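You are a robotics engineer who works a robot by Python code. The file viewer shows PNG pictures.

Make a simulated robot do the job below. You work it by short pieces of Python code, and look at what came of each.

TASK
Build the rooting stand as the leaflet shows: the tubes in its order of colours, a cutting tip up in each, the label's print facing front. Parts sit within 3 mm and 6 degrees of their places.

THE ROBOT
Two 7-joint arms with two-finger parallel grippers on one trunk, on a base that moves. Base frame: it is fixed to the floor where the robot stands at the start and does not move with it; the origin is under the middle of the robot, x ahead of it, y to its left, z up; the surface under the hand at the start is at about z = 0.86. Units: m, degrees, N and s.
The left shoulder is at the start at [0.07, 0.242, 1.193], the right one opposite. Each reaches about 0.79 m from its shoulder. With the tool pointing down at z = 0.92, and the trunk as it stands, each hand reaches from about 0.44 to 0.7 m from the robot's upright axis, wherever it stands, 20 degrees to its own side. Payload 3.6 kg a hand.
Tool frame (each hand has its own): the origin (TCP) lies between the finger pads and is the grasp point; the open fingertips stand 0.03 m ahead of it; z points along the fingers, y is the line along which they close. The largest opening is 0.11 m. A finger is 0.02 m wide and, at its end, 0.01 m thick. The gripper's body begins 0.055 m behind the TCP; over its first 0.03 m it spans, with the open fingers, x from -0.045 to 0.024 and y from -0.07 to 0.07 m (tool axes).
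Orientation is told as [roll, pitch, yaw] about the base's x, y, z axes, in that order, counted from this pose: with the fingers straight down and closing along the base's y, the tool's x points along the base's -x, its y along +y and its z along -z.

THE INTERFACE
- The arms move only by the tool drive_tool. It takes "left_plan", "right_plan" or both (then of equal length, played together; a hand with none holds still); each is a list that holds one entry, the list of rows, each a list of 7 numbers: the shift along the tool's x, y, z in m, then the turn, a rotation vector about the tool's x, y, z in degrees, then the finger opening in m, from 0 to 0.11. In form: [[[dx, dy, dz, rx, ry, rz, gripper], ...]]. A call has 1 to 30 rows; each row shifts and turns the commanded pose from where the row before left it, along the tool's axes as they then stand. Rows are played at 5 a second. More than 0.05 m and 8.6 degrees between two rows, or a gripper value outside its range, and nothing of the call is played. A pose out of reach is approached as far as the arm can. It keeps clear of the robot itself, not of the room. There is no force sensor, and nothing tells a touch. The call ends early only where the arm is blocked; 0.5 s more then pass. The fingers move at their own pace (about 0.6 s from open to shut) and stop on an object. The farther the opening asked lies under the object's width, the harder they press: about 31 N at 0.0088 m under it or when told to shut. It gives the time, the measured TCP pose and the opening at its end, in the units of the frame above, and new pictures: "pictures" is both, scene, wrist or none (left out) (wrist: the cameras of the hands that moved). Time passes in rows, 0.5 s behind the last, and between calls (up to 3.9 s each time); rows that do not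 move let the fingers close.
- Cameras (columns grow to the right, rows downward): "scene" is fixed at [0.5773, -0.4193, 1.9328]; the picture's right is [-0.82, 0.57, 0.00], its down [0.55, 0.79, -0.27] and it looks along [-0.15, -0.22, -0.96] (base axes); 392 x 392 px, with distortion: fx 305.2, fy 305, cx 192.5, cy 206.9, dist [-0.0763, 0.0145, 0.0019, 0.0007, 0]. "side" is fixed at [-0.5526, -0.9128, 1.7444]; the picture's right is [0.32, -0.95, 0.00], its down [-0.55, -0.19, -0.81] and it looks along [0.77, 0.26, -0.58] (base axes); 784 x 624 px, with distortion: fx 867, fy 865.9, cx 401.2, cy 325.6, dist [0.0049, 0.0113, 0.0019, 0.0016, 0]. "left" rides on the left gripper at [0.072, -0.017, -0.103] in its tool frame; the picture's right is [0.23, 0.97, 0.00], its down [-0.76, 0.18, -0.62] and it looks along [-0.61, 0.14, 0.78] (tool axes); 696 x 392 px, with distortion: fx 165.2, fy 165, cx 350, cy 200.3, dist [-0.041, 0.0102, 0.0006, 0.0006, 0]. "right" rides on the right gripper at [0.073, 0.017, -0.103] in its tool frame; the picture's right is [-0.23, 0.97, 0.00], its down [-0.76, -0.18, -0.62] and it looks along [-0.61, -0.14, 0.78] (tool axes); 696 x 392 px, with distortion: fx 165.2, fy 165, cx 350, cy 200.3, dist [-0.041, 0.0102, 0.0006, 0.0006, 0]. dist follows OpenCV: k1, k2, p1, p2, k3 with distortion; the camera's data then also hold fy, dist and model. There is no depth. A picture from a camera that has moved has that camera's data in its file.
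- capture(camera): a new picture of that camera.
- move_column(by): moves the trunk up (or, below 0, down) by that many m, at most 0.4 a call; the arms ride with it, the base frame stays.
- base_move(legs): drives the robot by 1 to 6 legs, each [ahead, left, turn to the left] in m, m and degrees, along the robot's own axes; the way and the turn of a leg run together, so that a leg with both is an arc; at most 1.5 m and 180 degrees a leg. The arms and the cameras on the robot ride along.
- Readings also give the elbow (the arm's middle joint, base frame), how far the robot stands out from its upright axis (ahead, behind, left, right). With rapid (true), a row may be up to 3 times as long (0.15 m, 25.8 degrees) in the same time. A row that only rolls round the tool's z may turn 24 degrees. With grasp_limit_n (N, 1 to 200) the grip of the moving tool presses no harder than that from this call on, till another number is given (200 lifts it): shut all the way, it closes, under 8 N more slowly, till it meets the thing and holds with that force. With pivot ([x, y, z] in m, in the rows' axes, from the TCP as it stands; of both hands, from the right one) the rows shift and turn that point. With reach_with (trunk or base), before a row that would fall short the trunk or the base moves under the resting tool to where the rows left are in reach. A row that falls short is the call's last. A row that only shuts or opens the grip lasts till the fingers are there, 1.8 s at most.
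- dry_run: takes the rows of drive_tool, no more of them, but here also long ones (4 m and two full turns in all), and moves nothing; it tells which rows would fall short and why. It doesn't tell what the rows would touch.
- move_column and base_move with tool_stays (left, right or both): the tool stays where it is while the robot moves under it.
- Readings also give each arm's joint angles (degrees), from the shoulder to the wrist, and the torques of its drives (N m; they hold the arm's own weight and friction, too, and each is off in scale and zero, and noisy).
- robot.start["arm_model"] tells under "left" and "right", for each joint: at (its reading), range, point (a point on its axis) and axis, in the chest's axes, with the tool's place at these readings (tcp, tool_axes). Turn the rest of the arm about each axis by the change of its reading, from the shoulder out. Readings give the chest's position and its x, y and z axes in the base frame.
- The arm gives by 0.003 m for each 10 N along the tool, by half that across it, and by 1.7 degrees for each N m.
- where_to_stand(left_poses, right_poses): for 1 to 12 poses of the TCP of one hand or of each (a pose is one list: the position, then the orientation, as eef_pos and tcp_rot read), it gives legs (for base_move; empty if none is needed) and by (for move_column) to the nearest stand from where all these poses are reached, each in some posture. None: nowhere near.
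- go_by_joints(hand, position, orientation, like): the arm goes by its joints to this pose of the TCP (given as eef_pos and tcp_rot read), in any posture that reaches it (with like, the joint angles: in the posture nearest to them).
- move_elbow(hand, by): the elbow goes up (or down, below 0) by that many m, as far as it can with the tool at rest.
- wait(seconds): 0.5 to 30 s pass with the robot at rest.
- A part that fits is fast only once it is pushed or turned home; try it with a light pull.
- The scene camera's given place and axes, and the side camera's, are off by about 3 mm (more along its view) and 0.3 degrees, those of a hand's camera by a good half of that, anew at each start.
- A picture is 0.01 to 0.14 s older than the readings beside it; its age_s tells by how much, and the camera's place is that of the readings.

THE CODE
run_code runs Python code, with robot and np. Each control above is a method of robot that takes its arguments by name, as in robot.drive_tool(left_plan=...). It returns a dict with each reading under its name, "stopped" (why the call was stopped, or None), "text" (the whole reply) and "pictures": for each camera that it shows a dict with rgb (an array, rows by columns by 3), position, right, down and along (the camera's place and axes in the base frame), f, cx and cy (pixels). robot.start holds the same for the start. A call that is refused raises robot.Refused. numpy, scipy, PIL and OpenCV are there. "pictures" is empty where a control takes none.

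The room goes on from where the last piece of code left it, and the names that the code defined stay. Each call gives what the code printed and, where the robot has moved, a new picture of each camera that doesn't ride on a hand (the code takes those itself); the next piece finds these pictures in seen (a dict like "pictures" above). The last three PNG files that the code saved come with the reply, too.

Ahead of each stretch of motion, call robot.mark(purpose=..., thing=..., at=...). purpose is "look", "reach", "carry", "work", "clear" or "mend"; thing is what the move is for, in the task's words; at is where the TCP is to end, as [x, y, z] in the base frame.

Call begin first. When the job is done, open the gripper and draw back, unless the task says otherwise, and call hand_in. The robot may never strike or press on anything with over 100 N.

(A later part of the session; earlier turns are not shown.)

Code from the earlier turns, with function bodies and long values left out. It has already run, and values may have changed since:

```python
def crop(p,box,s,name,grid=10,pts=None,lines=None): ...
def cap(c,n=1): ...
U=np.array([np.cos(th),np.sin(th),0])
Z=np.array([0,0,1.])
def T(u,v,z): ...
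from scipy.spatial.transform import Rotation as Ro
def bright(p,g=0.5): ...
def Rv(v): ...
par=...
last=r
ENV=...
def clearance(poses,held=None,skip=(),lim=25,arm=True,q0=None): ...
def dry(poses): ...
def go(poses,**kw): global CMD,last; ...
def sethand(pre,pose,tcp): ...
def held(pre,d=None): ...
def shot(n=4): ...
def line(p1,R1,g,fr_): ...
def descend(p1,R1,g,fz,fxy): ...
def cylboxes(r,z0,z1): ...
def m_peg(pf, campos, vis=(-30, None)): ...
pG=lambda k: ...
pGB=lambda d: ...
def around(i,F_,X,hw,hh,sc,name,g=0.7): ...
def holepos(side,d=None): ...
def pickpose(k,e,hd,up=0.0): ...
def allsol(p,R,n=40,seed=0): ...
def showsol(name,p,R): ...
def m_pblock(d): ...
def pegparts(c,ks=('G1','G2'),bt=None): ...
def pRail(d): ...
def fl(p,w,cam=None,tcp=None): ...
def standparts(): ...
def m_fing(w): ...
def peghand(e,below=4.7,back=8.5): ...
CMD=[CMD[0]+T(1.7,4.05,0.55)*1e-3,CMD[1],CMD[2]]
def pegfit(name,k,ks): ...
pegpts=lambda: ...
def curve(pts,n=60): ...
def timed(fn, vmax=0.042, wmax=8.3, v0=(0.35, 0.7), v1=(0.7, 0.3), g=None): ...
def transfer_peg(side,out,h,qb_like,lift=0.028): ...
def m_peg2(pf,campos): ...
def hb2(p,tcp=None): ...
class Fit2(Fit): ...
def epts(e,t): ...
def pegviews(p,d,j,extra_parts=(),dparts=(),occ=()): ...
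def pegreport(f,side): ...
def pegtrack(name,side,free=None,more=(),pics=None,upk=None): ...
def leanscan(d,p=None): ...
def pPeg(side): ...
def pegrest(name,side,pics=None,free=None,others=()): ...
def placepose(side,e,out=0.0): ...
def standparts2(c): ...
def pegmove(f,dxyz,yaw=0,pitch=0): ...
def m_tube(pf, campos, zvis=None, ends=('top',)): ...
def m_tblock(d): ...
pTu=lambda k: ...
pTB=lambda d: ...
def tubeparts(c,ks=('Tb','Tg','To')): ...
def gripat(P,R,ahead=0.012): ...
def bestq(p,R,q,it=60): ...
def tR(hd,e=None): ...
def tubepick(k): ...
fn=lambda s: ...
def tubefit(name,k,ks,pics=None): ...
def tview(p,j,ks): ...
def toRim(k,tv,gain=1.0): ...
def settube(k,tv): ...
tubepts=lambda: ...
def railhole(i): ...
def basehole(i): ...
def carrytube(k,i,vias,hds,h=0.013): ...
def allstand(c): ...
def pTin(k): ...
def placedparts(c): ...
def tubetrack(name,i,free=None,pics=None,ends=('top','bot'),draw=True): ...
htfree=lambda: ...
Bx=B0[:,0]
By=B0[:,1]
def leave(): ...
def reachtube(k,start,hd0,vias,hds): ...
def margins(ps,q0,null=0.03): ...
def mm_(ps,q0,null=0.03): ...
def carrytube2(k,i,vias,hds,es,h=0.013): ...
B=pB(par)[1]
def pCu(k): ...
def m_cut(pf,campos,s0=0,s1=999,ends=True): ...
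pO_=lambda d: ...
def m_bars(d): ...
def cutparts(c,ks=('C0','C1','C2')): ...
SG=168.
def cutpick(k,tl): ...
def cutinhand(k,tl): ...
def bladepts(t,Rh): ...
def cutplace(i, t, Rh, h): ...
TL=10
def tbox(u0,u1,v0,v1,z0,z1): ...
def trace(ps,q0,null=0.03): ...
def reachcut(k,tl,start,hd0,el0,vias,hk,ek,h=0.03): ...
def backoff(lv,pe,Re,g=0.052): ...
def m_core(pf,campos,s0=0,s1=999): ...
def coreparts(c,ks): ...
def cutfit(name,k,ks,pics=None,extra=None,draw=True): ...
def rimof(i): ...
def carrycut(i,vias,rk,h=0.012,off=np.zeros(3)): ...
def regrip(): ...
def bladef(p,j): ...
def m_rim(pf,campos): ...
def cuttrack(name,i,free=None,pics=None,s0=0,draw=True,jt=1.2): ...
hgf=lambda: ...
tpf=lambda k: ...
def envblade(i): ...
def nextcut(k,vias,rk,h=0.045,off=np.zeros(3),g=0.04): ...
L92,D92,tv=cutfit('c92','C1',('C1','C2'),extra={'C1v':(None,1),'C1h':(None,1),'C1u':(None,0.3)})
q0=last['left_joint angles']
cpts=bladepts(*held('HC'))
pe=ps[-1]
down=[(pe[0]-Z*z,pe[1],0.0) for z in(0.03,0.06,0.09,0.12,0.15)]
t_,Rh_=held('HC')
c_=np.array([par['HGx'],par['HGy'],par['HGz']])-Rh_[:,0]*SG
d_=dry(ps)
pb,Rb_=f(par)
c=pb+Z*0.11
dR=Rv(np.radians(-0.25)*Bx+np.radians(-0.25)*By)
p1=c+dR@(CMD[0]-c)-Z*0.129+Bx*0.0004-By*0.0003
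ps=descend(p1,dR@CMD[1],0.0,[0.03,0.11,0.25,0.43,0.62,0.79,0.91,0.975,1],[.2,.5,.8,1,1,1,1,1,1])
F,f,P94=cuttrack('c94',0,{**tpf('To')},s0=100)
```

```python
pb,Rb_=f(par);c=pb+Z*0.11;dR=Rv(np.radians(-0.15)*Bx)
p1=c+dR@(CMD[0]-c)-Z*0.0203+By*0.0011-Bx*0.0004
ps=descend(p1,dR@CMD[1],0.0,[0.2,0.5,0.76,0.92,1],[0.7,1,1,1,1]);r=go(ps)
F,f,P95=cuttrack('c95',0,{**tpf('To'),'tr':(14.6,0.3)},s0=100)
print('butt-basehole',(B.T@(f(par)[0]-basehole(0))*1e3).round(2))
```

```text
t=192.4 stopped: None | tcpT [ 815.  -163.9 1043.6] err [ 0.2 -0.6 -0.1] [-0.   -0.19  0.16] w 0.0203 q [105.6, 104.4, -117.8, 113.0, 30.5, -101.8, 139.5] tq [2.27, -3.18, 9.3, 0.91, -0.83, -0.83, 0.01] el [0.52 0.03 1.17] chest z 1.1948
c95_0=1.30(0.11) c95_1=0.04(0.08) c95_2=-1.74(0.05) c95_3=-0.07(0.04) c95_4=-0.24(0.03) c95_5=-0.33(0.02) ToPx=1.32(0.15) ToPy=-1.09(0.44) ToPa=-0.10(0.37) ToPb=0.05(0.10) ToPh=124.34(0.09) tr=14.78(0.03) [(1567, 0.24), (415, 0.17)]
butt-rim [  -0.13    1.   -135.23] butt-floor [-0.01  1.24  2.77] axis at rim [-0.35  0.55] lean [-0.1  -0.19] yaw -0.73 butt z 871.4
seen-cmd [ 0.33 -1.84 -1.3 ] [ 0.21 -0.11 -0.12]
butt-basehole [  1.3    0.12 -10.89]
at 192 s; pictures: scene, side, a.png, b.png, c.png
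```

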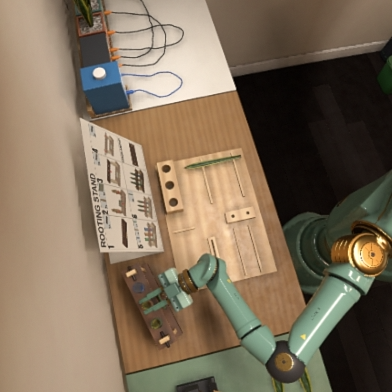

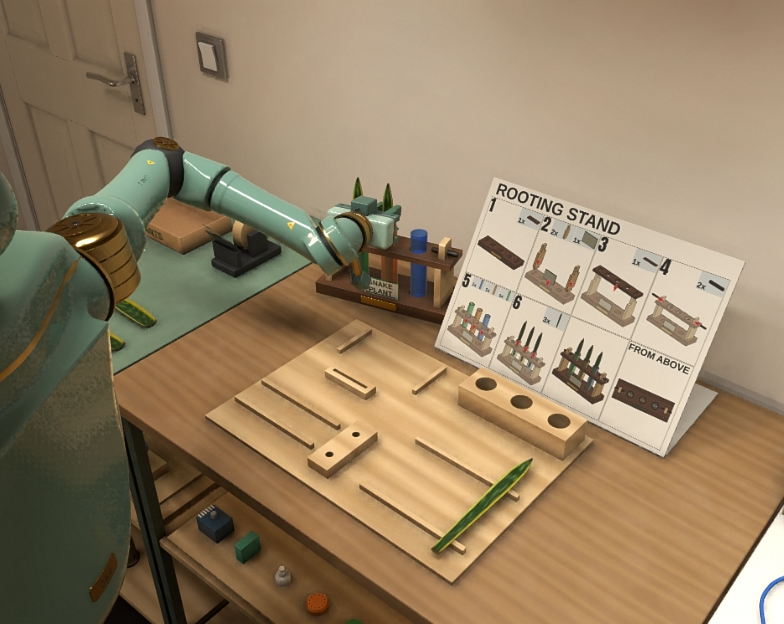

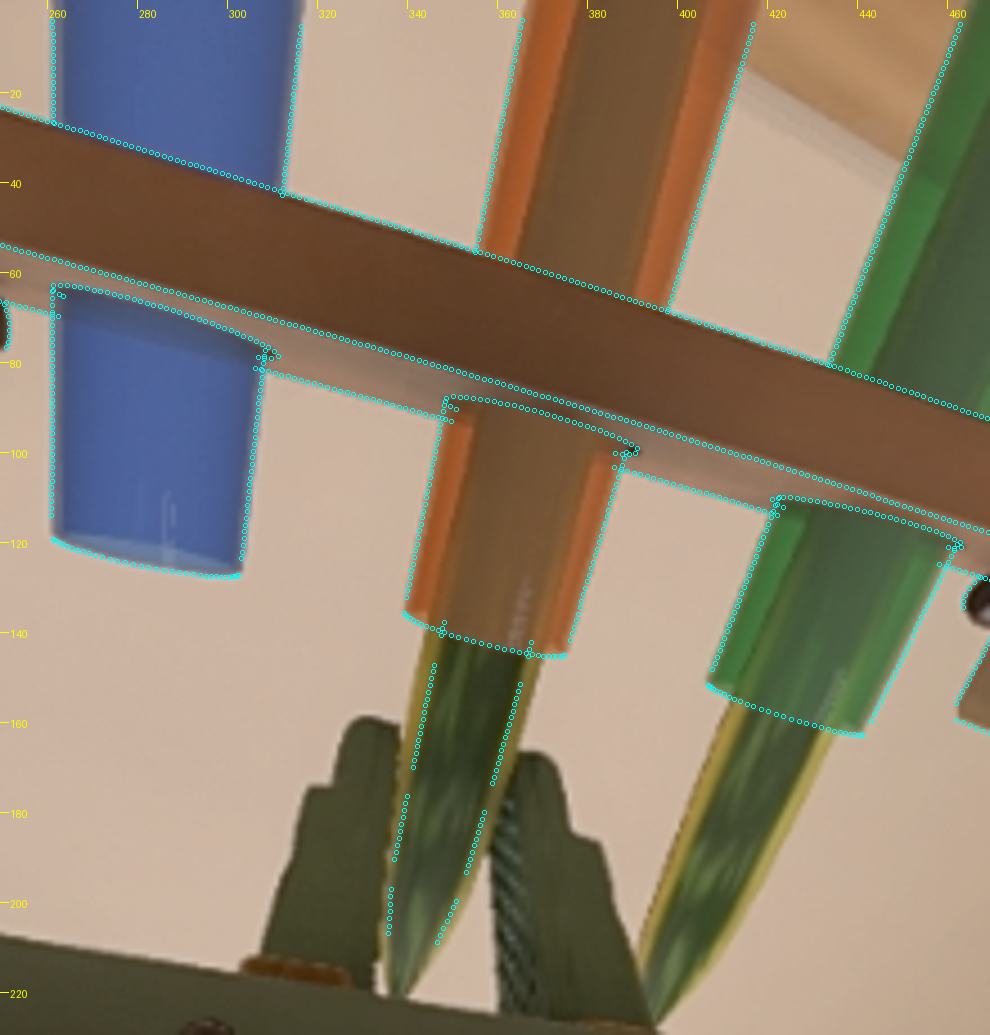

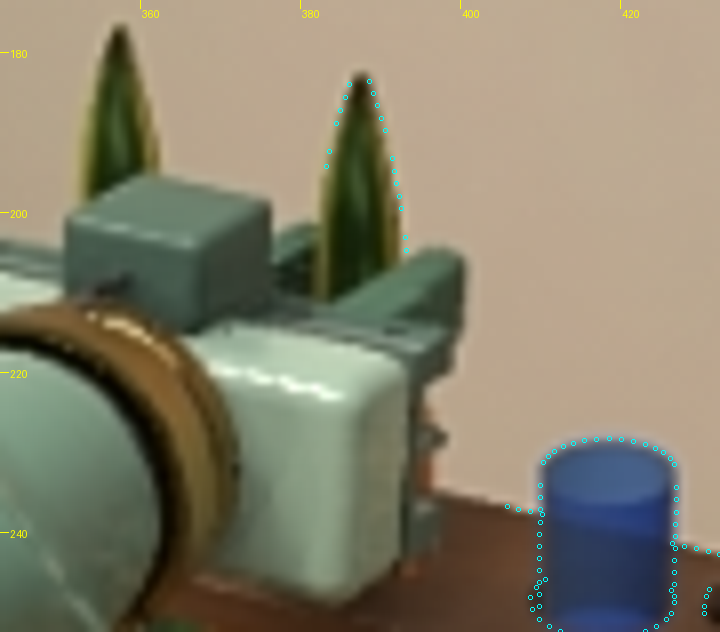

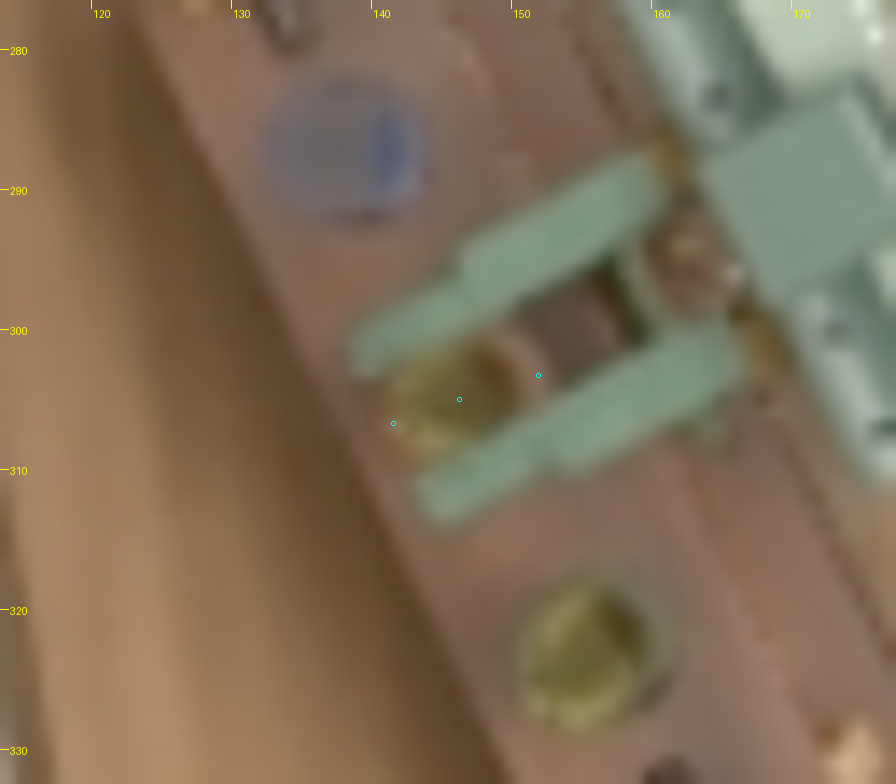

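```python
p1=CMD[0]-Z*0.0013
r=go([(p1,CMD[1],0.0),(p1,CMD[1],0.0)])
robot.mark(purpose='clear',thing='second cutting',at=[float(x) for x in p1-CMD[1][:,2]*0.06])
r=go([(p1,CMD[1],0.038)])
L96=shot();D96=cap('side',8);crop(bright(L96,0.7),(270,0,470,230),4.5,'a.png');crop(D96,(340,165,430,255),9,'b.png')
```

```text
t=193.0 stopped: None | tcpT [ 813.3 -163.4 1044.2] err [-1.4 -0.   1.8] [ 0.01 -0.19  0.06] w 0.0203 q [105.5, 104.2, -118.0, 113.0, 30.4, -102.0, 139.9] tq [1.93, -3.19, 8.01, 1.04, -0.17, -0.18, 0.03] el [0.52 0.04 1.17] chest z 1.1952
t=193.6 stopped: None | tcpT [ 815.2 -163.8 1042. ] err [ 0.5 -0.5 -0.4] [ 0.06 -0.17  0.15] w 0.038 q [105.4, 104.1, -118.2, 112.9, 30.3, -101.9, 140.1] tq [2.11, -1.87, 9.22, 1.19, -0.94, -0.74, 0.05] el [0.52 0.04 1.17] chest z 1.1951
at 194 s; pictures: scene, side, a.png, b.png
```

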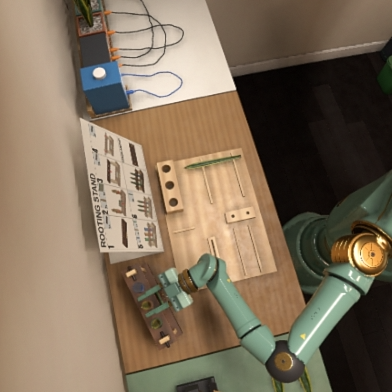

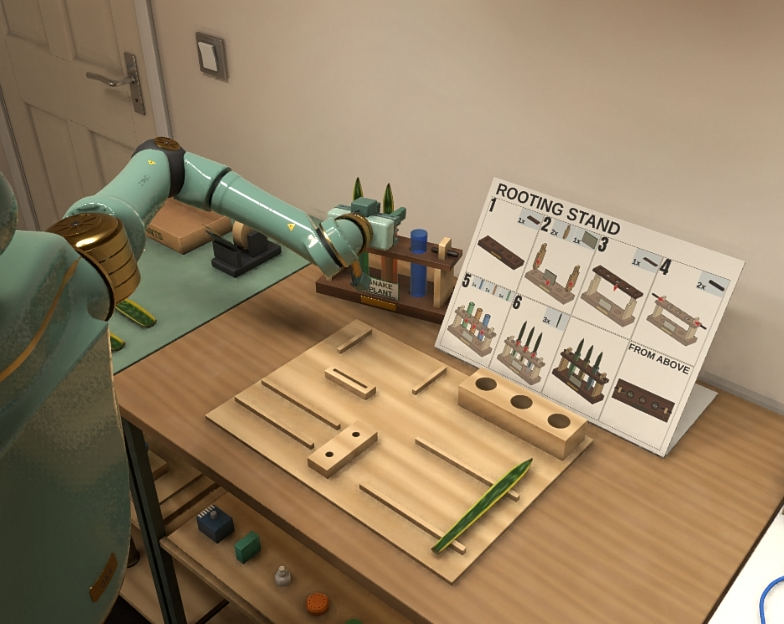

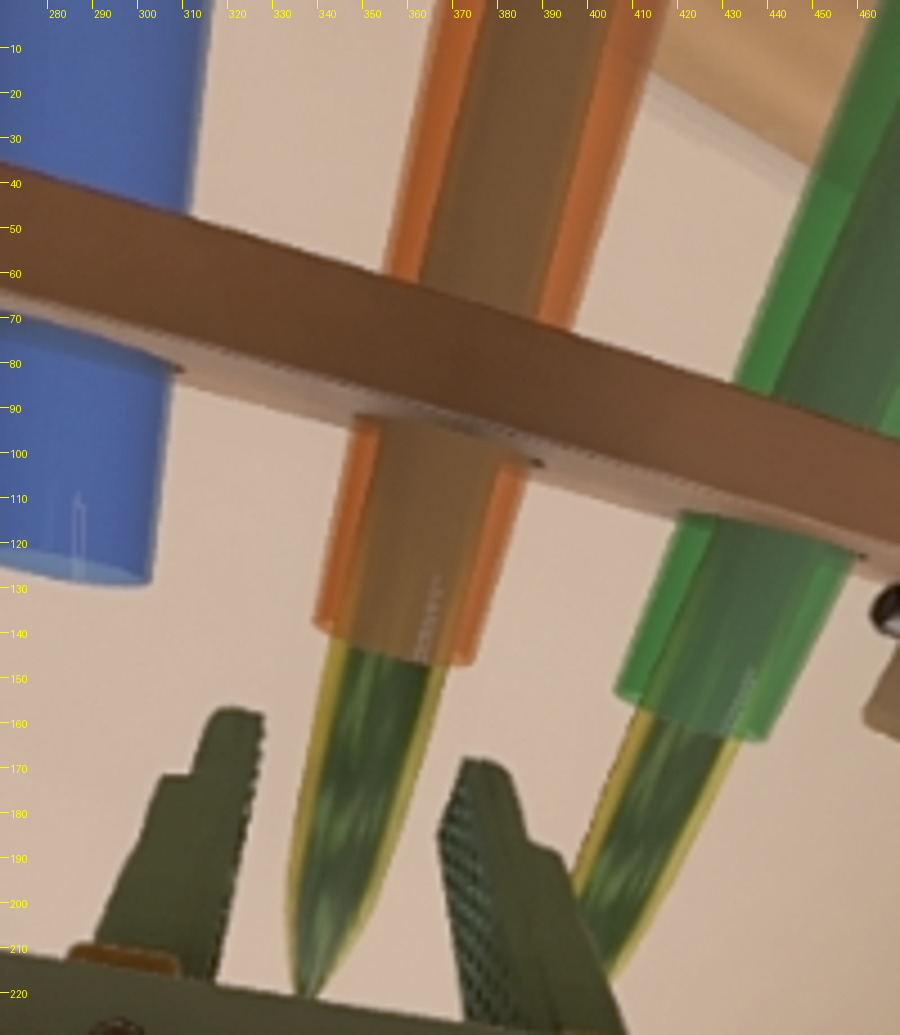

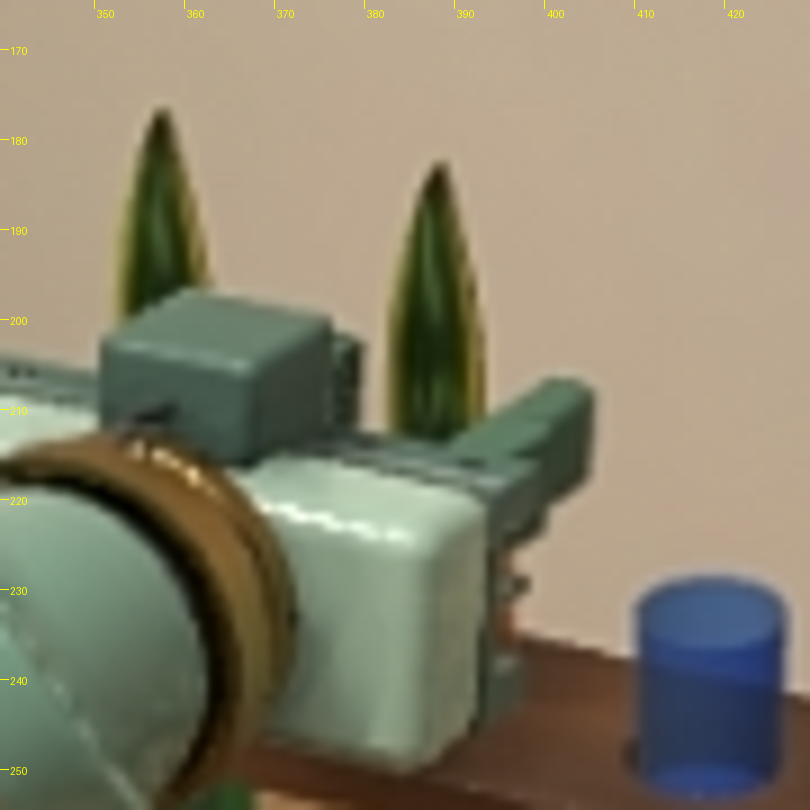

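```python
par.update(ToPx=1.2,ToPy=-0.8,ToPa=0.,ToPb=0.1);envblade(0)
q0=last['left_joint angles']
ps=nextcut('C2',[T(.68,-.34,1.08)],([0,.1,.5,.9,1],[0,.03,.55,.98,1]),h=0.03,off=T(-.0012,-.0014,-.0005),g=0.038)
print(trace(ps,q0).astype(int)[1::2]);clearance(ps,lim=35);d_=dry(ps)
```

```text
[[ 104  105 -117  118   33 -107  142   26  117]
 [ 107  102 -113  127   53 -121  144   17  117]
 [ 110   94 -106  127   79 -127  145   17  119]
 [ 110   84 -101  119  100 -127  144   25  120]
 [ 109   71  -99  107  112 -121  141   31  121]
 [ 105   59  -97   91  120 -113  133   39  121]
 [  99   46  -93   71  128 -108  121   36  120]
 [  93   34  -89   52  130 -106  112   34  117]
 [  89   32  -87   49  128 -104  109   36  114]]
rows 18 near: {('fing', 'Tb'): (25.9, 0), ('fing', 'Tg'): (25.5, 0), ('fing', 'To'): (21.7, 0), ('fing', 'B-1'): (17.1, 0), ('fing', 'B0'): (7.2, 0), ('fing', 'C2'): (20.8, 17), ('fing', 'tray'): (33.1, 17), ('fing', 'bar2'): (28.4, 17)}
 min margin 16, max err 0.0000, end q [  85.   31.  -77.   49.  123. -109.  112.]
dry: every row is in reach
at 194 s; pictures: scene, side
```

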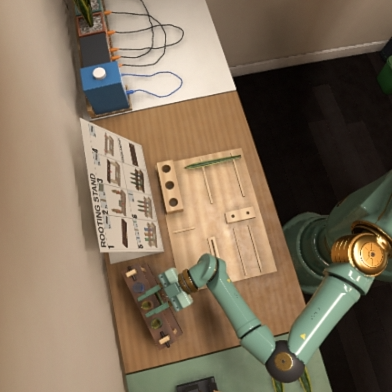

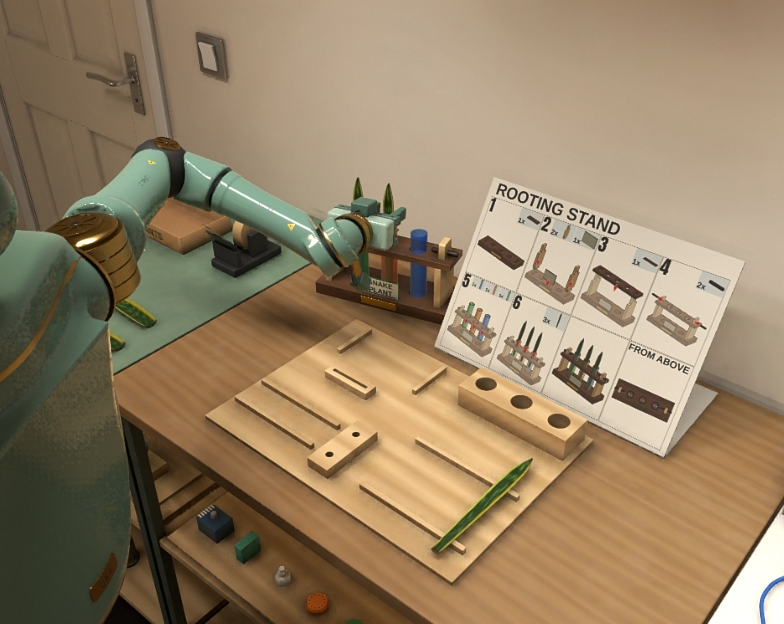

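```python
robot.mark(purpose='reach',thing='third cutting',at=[float(x) for x in cutpick('C2',TL)[0]])
r=go(ps)
L97,D97,tv=cutfit('c97','C2',('C2',))
```

```text
t=197.6 stopped: None | tcpT [ 588.5 -608.7  930.4] err [ 0.6 -0.7 -0.4] [0.1  0.1  0.13] w 0.038 q [92.7, 30.6, -97.0, 46.9, 133.7, -99.2, 105.9] tq [13.12, 1.24, 6.87, 0.65, 0.17, 0.1, 0.06] el [ 0.53 -0.34  1.17] chest z 1.198
c97_0=-2.24(0.13) c97_1=-0.50(0.23) c97_2=-0.99(0.24) c97_3=-0.11(0.07) c97_4=0.24(0.04) c97_5=-0.04(0.03) [(629, 0.2)]
seen-cmd [ 0.5  -2.92 -0.79] [0.46 0.13 0.08] seen-grasp [ 6.91 -1.54 29.25] [0.46 0.13 0.08] tip corners [array([ 592.4, -610.7,  898.5]), array([ 573.7, -610.6,  901.9])]
at 198 s; pictures: scene, side, a.png
```

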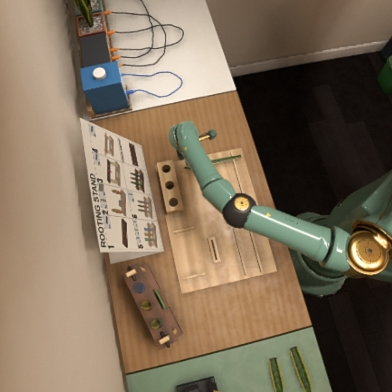

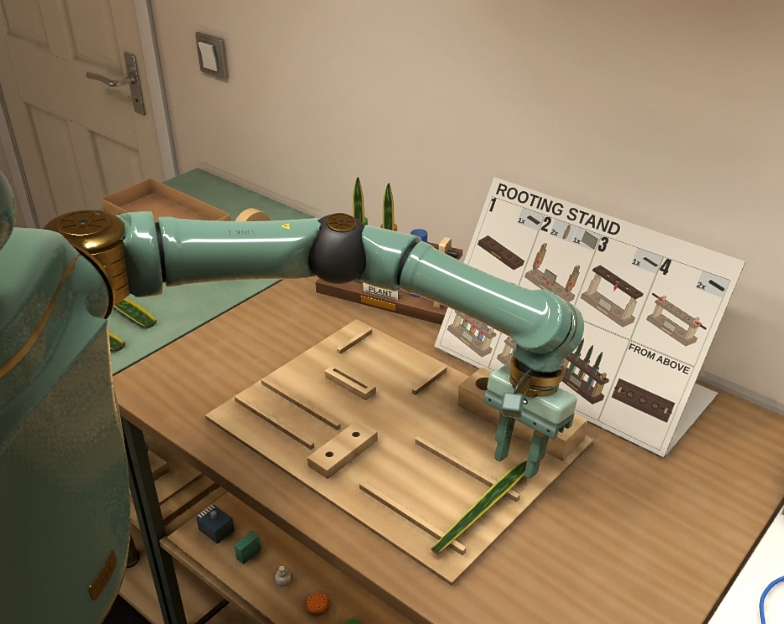

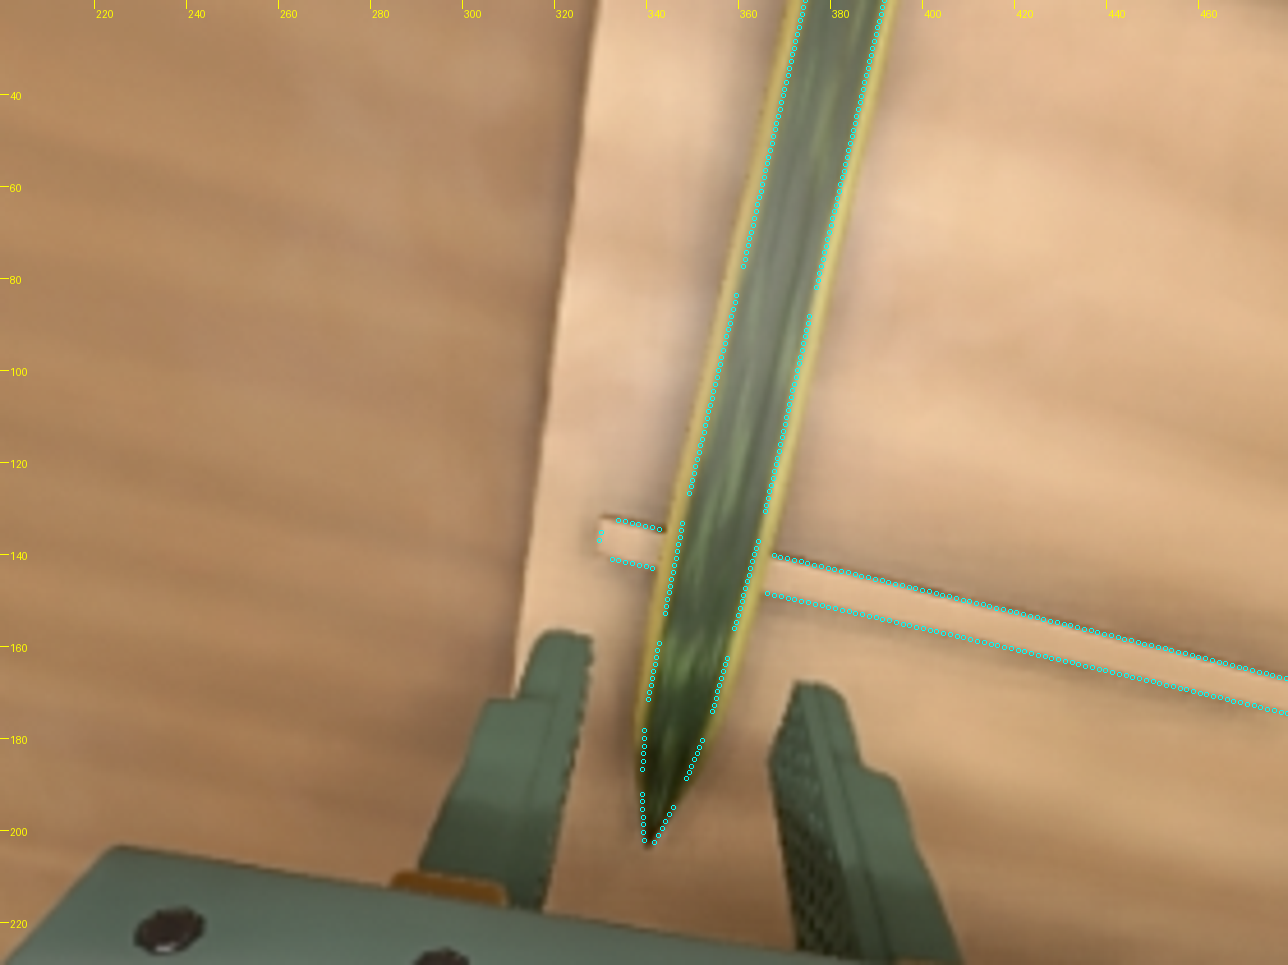

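```python
pp,Rp=cutpick('C2',TL)
off=tv[0]-CMD[0];dR=Rv(-Ro.from_matrix(tv[1]@CMD[1].T).as_rotvec()*0.7)
ps=line(pp-off+U*0.0012,dR@Rp,0.038,[0.25,0.62,0.88,1]);r=go(ps)
L98,D98,tv=cutfit('c98','C2',('C2',))
```

```text
t=198.7 stopped: None | tcpT [ 582.4 -607.   901.9] err [ 0.3 -0.6  0.3] [0.13 0.29 0.04] w 0.038 q [89.6, 30.9, -96.7, 48.0, 130.8, -94.9, 104.4] tq [13.31, 0.84, 7.0, 0.52, 0.13, 0.1, 0.02] el [ 0.53 -0.34  1.15] chest z 1.198
c98_0=-1.42(0.11) c98_1=-0.36(0.19) c98_2=1.56(0.23) c98_3=-0.03(0.07) c98_4=0.24(0.05) c98_5=0.07(0.03) [(522, 0.23)]
seen-cmd [ 0.11 -1.93 -0.62] [0.37 0.26 0.12] seen-grasp [0.81 0.98 0.17] [0.05 0.17 0.06] tip corners [array([ 586.2, -608.4,  869.5]), array([ 567.5, -608.3,  872.8])]
at 199 s; pictures: scene, side, a.png
```

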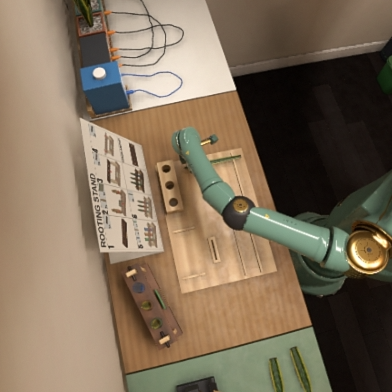

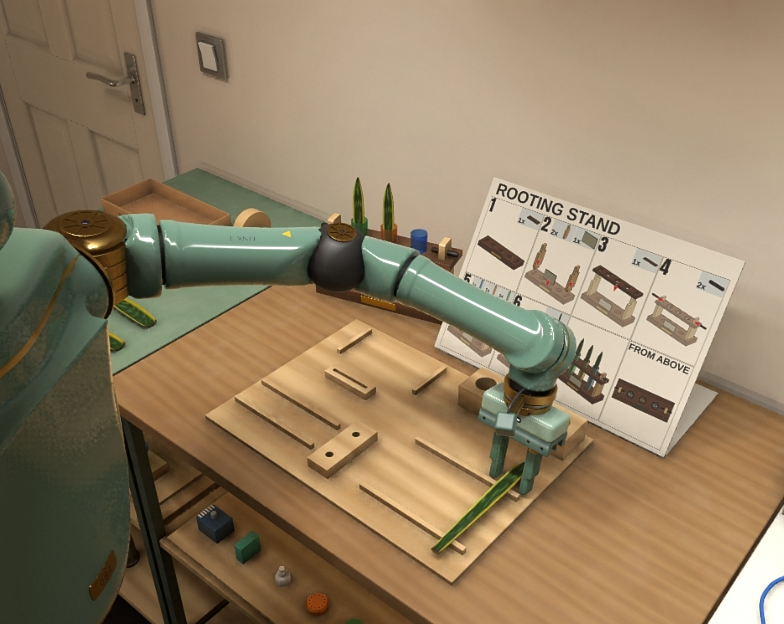

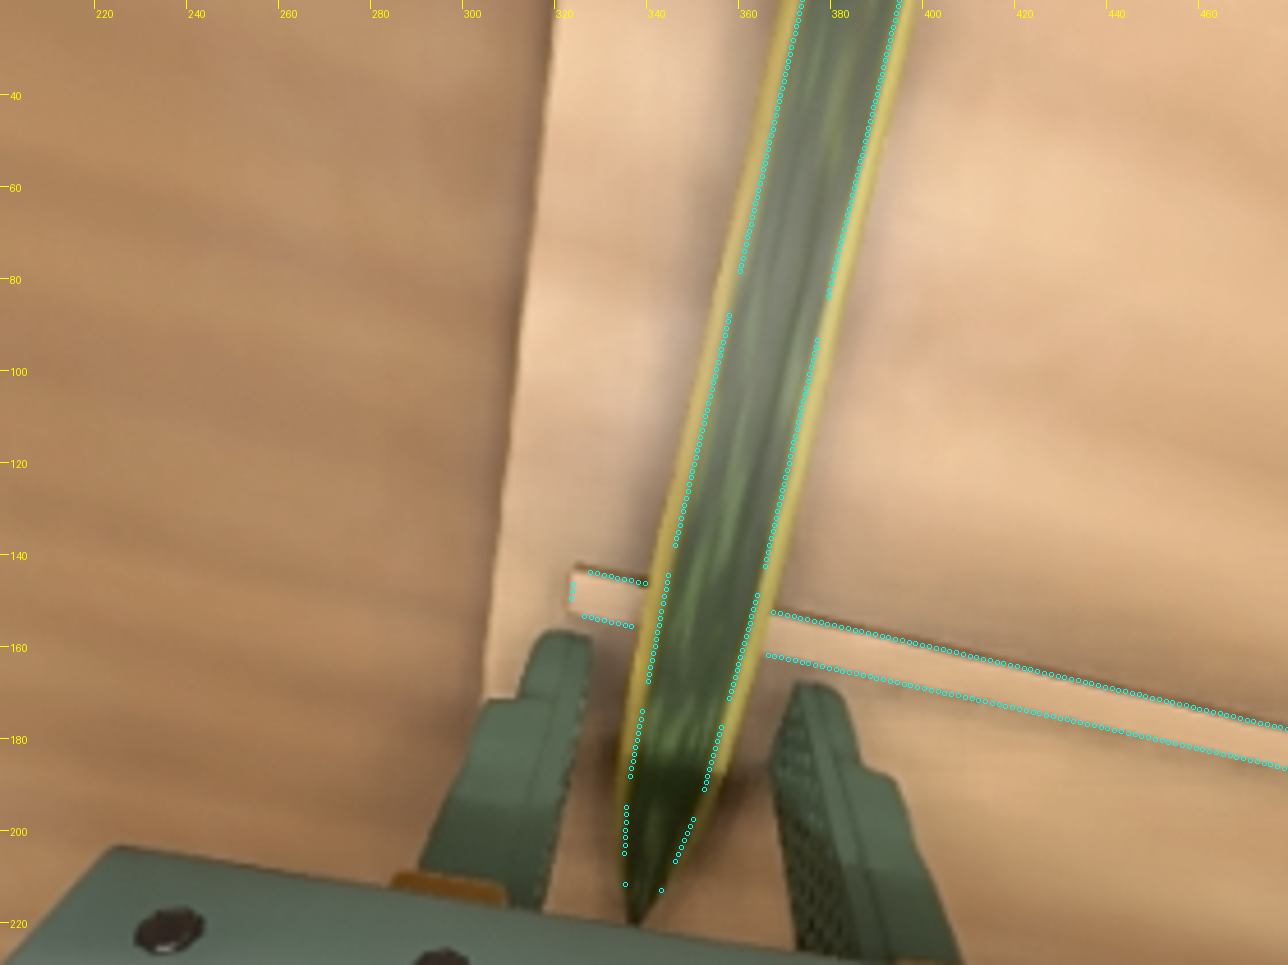

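```python
r=go([(CMD[0],CMD[1],0.0)],grasp_limit_n=12)
L99,D99,tv=cutfit('c99','C2',('C2',),extra={'C2v':(None,1),'C2h':(None,1),'C2u':(None,0.3)})
sethand('HC',pCu('C2')(par),tv);print(held('HC'));regrip();print([round(par['HG'+a],2) for a in'xyz'])
q0=last['left_joint angles'];cpts=bladepts(*held('HC'))
ps=carrycut(1,[T(.63,-.51,1.08),T(.71,-.36,1.16)],([0,.1,.5,.85,1],[0,.05,.6,.98,1]),h=0.015);pe=ps[-1];down=[(pe[0]-Z*z,pe[1],0.0) for z in(0.03,0.06,0.09,0.12,0.15)]
print(trace(ps+down,q0).astype(int)[::2]);clearance(ps,held=cpts,skip=('C2',),lim=50);clearance(down,lim=40,arm=False)
```

```text
t=200.5 stopped: None | tcpT [ 582.1 -606.7  902.1] err [-0.1 -0.3  0.5] [ 0.13 -0.01  0.04] w 0.0206 q [89.8, 31.1, -96.8, 48.7, 130.3, -94.6, 104.9] tq [13.28, 1.78, 6.68, 0.43, 0.17, 0.11, 0.05] el [ 0.53 -0.34  1.15] chest z 1.198
c99_0=0.39(0.29) c99_1=-0.33(0.21) c99_2=0.19(0.24) c99_3=-0.15(0.07) c99_4=0.04(0.06) c99_5=-0.03(0.04) C2v=-607.50(0.21) C2h=0.18(0.05) C2u=409.57(0.27) [(539, 0.16)]
seen-cmd [ 0.17 -0.47 -0.42] [ 0.25 -0.24  0.2 ] seen-grasp [0.76 0.05 0.38] [-0.07 -0.33 -0.28] tip corners [array([ 586.6, -607. ,  869.7]), array([ 567.8, -606.9,  872.9])]
(array([ 0.1664, -0.0009,  0.0516]), array([[-0.9858,  0.005 ,  0.168 ],
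       [ 0.0049,  1.    , -0.0012],
       [-0.168 , -0.0003, -0.9858]]))
[np.float64(0.82), np.float64(-0.04), np.float64(23.34)]
[[  89   31  -95   49  130  -96  105   34  114]
 [  91   32  -93   51  130 -100  109   34  115]
 [  97   37  -92   61  131 -107  118   33  119]
 [ 104   46  -94   73  130 -113  127   34  122]
 [ 112   54  -98   86  126 -120  135   37  124]
 [ 119   62 -103   97  121 -128  143   29  125]
 [ 126   70 -107  107  115 -137  148   24  125]
 [ 129   79 -108  115  106 -145  149   19  123]
 [ 127   88 -106  120   87 -145  142   19  121]
 [ 123   95 -104  118   59 -127  127   26  119]
 [ 119   96 -103  112   48 -115  120   32  119]
 [ 114   97 -105  111   45 -111  124   33  119]
 [ 107   96 -109  110   40 -109  134   34  119]
 [  99   92 -113  106   37 -107  145   27  118]]
rows 22 near: {('fing', 'table'): (13.3, 0), ('fing', 'tray'): (6.8, 0), ('fing', 'bar2'): (4.1, 0), ('held', 'table'): (19.5, 0), ('held', 'tray'): (13.0, 0), ('held', 'tblock'): (34.7, 2), ('held', 'bar1'): (4.0, 0), ('held', 'bar2'): (3.5, 0), ('held', 'Tb'): (15.0, 21), ('held', 'upRt'): (40.9, 21), ('held', 'To'): (40.7, 21), ('held', 'B0'): (38.4, 21), ('held', 'pegR'): (40.9, 21), ('held', 'rail'): (48.0, 21)}
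 min margin 17, max err 0.0000, end q [ 101.   96.  -87.  110.   48. -112.  121.]
rows 5 near: {('fing', 'B0'): (32.4, 3), ('fing', 'Tb'): (22.8, 4), ('fing', 'To'): (37.9, 4)}
at 201 s; pictures: scene, side, a.png
```

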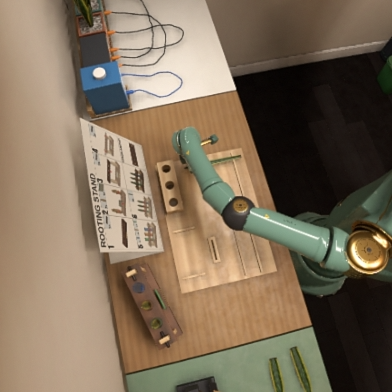

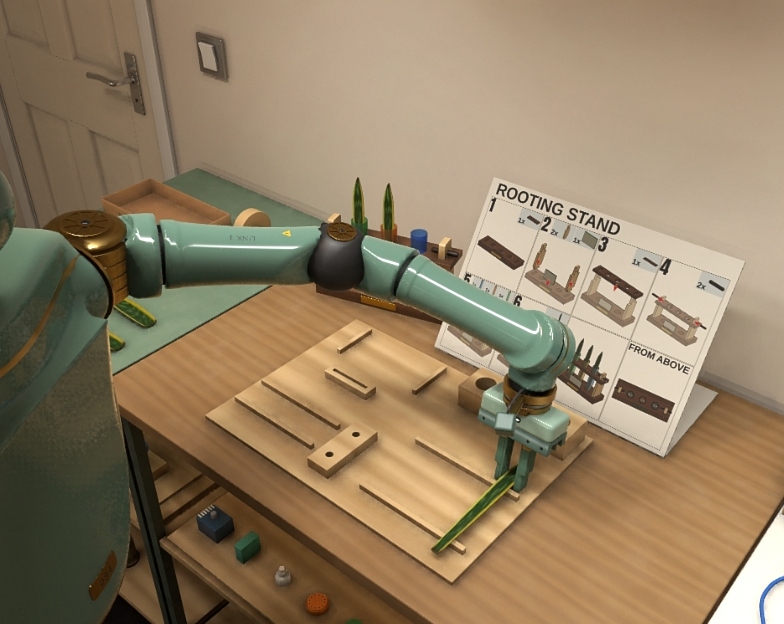

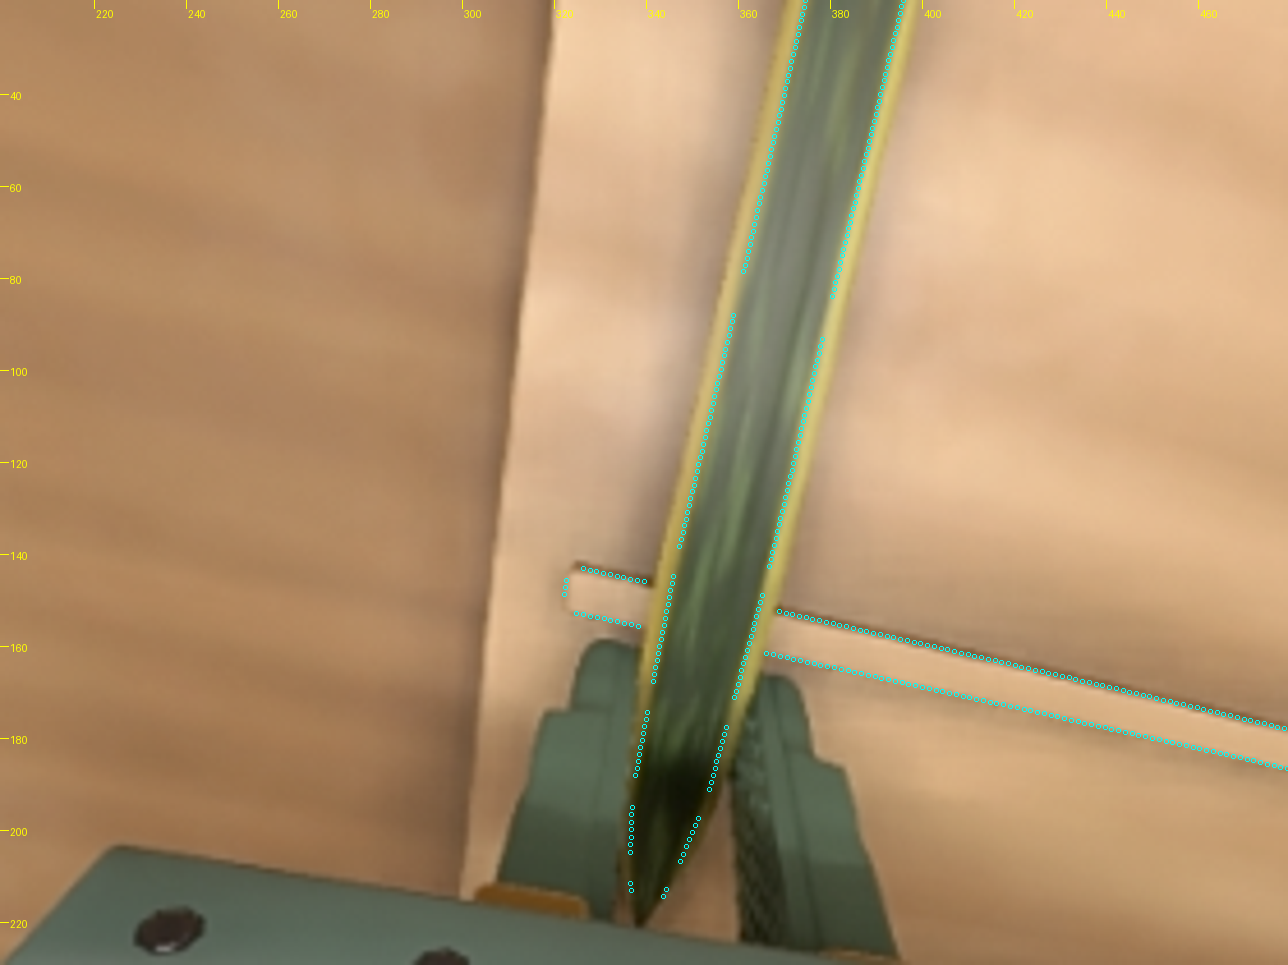

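```python
d_=dry(ps);assert 'every row is in reach' in d_['text']
robot.mark(purpose='carry',thing='third cutting',at=[float(x) for x in ps[-1][0]-Z*0.151])
r=go(ps);ENV.pop('C2')
F,f,P100=cuttrack('c100',1,{**hgf(),**tpf('Tb')})
```

```text
dry: every row is in reach
t=205.4 stopped: None | tcpT [ 829.4 -220.7 1197.3] err [1.  0.  2.6] [-0.11  0.31  0.17] w 0.0206 q [129.9, 96.6, -112.6, 110.2, 46.7, -113.4, 117.6] tq [4.16, -10.36, 9.75, 1.09, -0.84, -0.57, 0.03] el [ 0.55 -0.01  1.18] chest z 1.1968
c100_0=-0.13(0.54) c100_1=-2.08(0.86) c100_2=-1.45(0.76) c100_3=0.06(0.11) c100_4=-0.04(0.11) c100_5=-0.01(0.09) HGx=0.67(0.26) HGy=0.03(0.05) HGz=23.41(0.24) HGa=0.52(0.38) HGb=-0.59(0.21) HGc=0.16(0.08) TbPx=0.91(0.35) TbPy=-0.03(0.65) TbPa=0.34(0.41) TbPb=0.39(0.23) TbPh=124.43(0.42) [(183, 0.19), (777, 0.19)]
butt-rim [-0.11  2.1  13.15] butt-floor [  0.83   1.28 151.14] axis at rim [-0.12  2.19] lean [ 0.08 -0.39] yaw -0.37 butt z 1019.8
seen-cmd [ 0.35  0.52 -2.17] [-0.2   0.01  0.18]
at 205 s; pictures: scene, side, a.png, b.png, c.png
```

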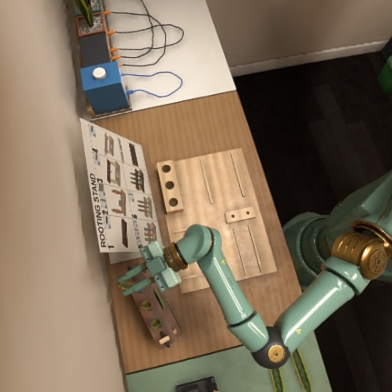

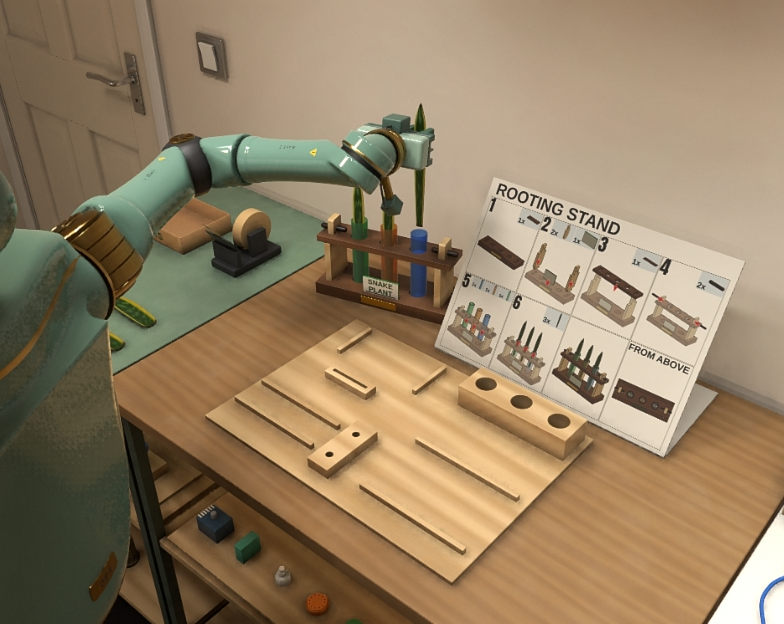

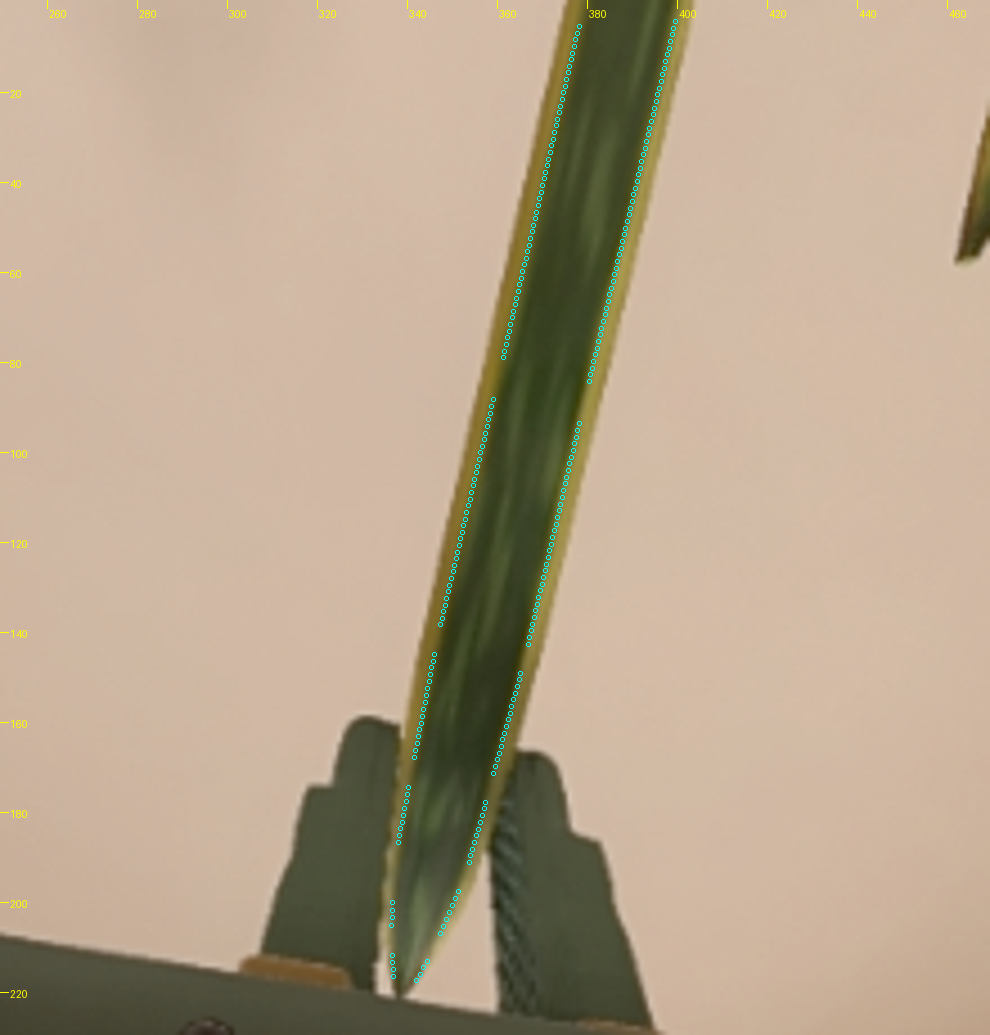

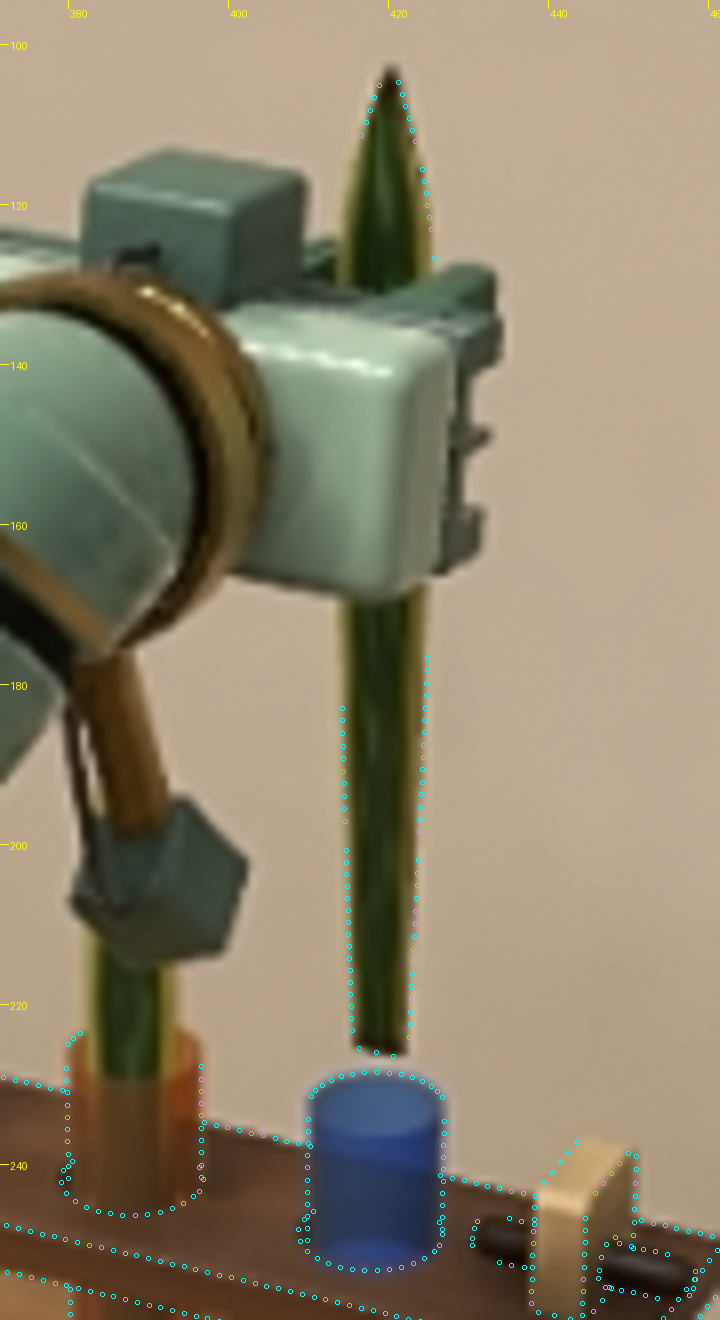

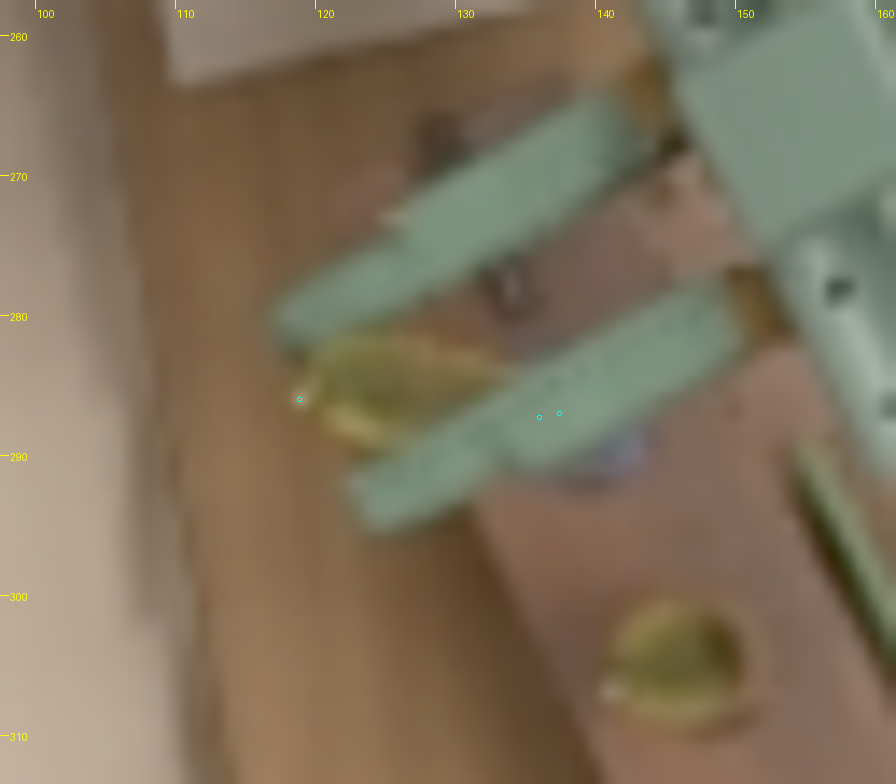

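```python
pb,Rb_=f(par);c=pb+Z*0.11
dR=Rv(np.radians(-0.3)*Bx)
p1=c+dR@(CMD[0]-c)-Z*0.129-Bx*0.0003-By*0.0002
ps=descend(p1,dR@CMD[1],0.0,[0.03,0.11,0.25,0.43,0.62,0.79,0.91,0.975,1],[.2,.5,.8,1,1,1,1,1,1])
ext=ps+[(p1-Z*0.022,dR@CMD[1],0.038)];m_,q_=mm_(ext,last['left_joint angles']);print(m_,q_);clearance(ext,lim=45);assert min(m_)>8
r=go(ps)
F,f,P101=cuttrack('c101',1,{**tpf('Tb')},s0=100)
print('butt-basehole',(B.T@(f(par)[0]-basehole(1))*1e3).round(2))
```

```text
[33, 33, 33, 33, 33, 32, 32, 32, 31, 27] [ 101.   92. -115.  106.   37. -107.  145.]
rows 10 near: {('fing', 'B0'): (15.8, 9), ('fing', 'Tb'): (22.2, 9), ('fing', 'upRt'): (29.6, 9), ('fing', 'pegR'): (43.5, 9), ('fing', 'To'): (26.4, 9)}
 min margin 26, max err 0.0000, end q [  79.   92.  -93.  106.   38. -107.  146.]
t=207.7 stopped: None | tcpT [ 828.6 -220.2 1065.8] err [ 0.2  0.2 -0. ] [-0.03  0.02  0.07] w 0.0206 q [118.4, 94.2, -127.5, 107.7, 37.7, -107.8, 140.0] tq [4.17, -7.73, 9.34, 0.79, -0.91, -0.83, 0.04] el [ 0.55 -0.01  1.18] chest z 1.1998
c101_0=-0.52(0.09) c101_1=0.83(0.12) c101_2=-1.96(0.08) c101_3=0.04(0.05) c101_4=-0.31(0.03) c101_5=-0.39(0.02) TbPx=0.96(0.25) TbPy=-0.16(0.56) TbPa=0.55(0.35) TbPb=0.29(0.13) TbPh=124.51(0.08) [(1222, 0.26), (303, 0.17)]
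butt-rim [   0.44   -0.13 -115.1 ] butt-floor [ 1.14 -1.47 22.89] axis at rim [ 0.34 -1.1 ] lean [-0.05 -0.48] yaw -0.80 butt z 891.7
seen-cmd [ 0.48 -2.71 -1.52] [ 0.19 -0.12 -0.26]
butt-basehole [ 2.03 -1.49  9.4 ]
at 208 s; pictures: scene, side, a.png, b.png, c.png
```

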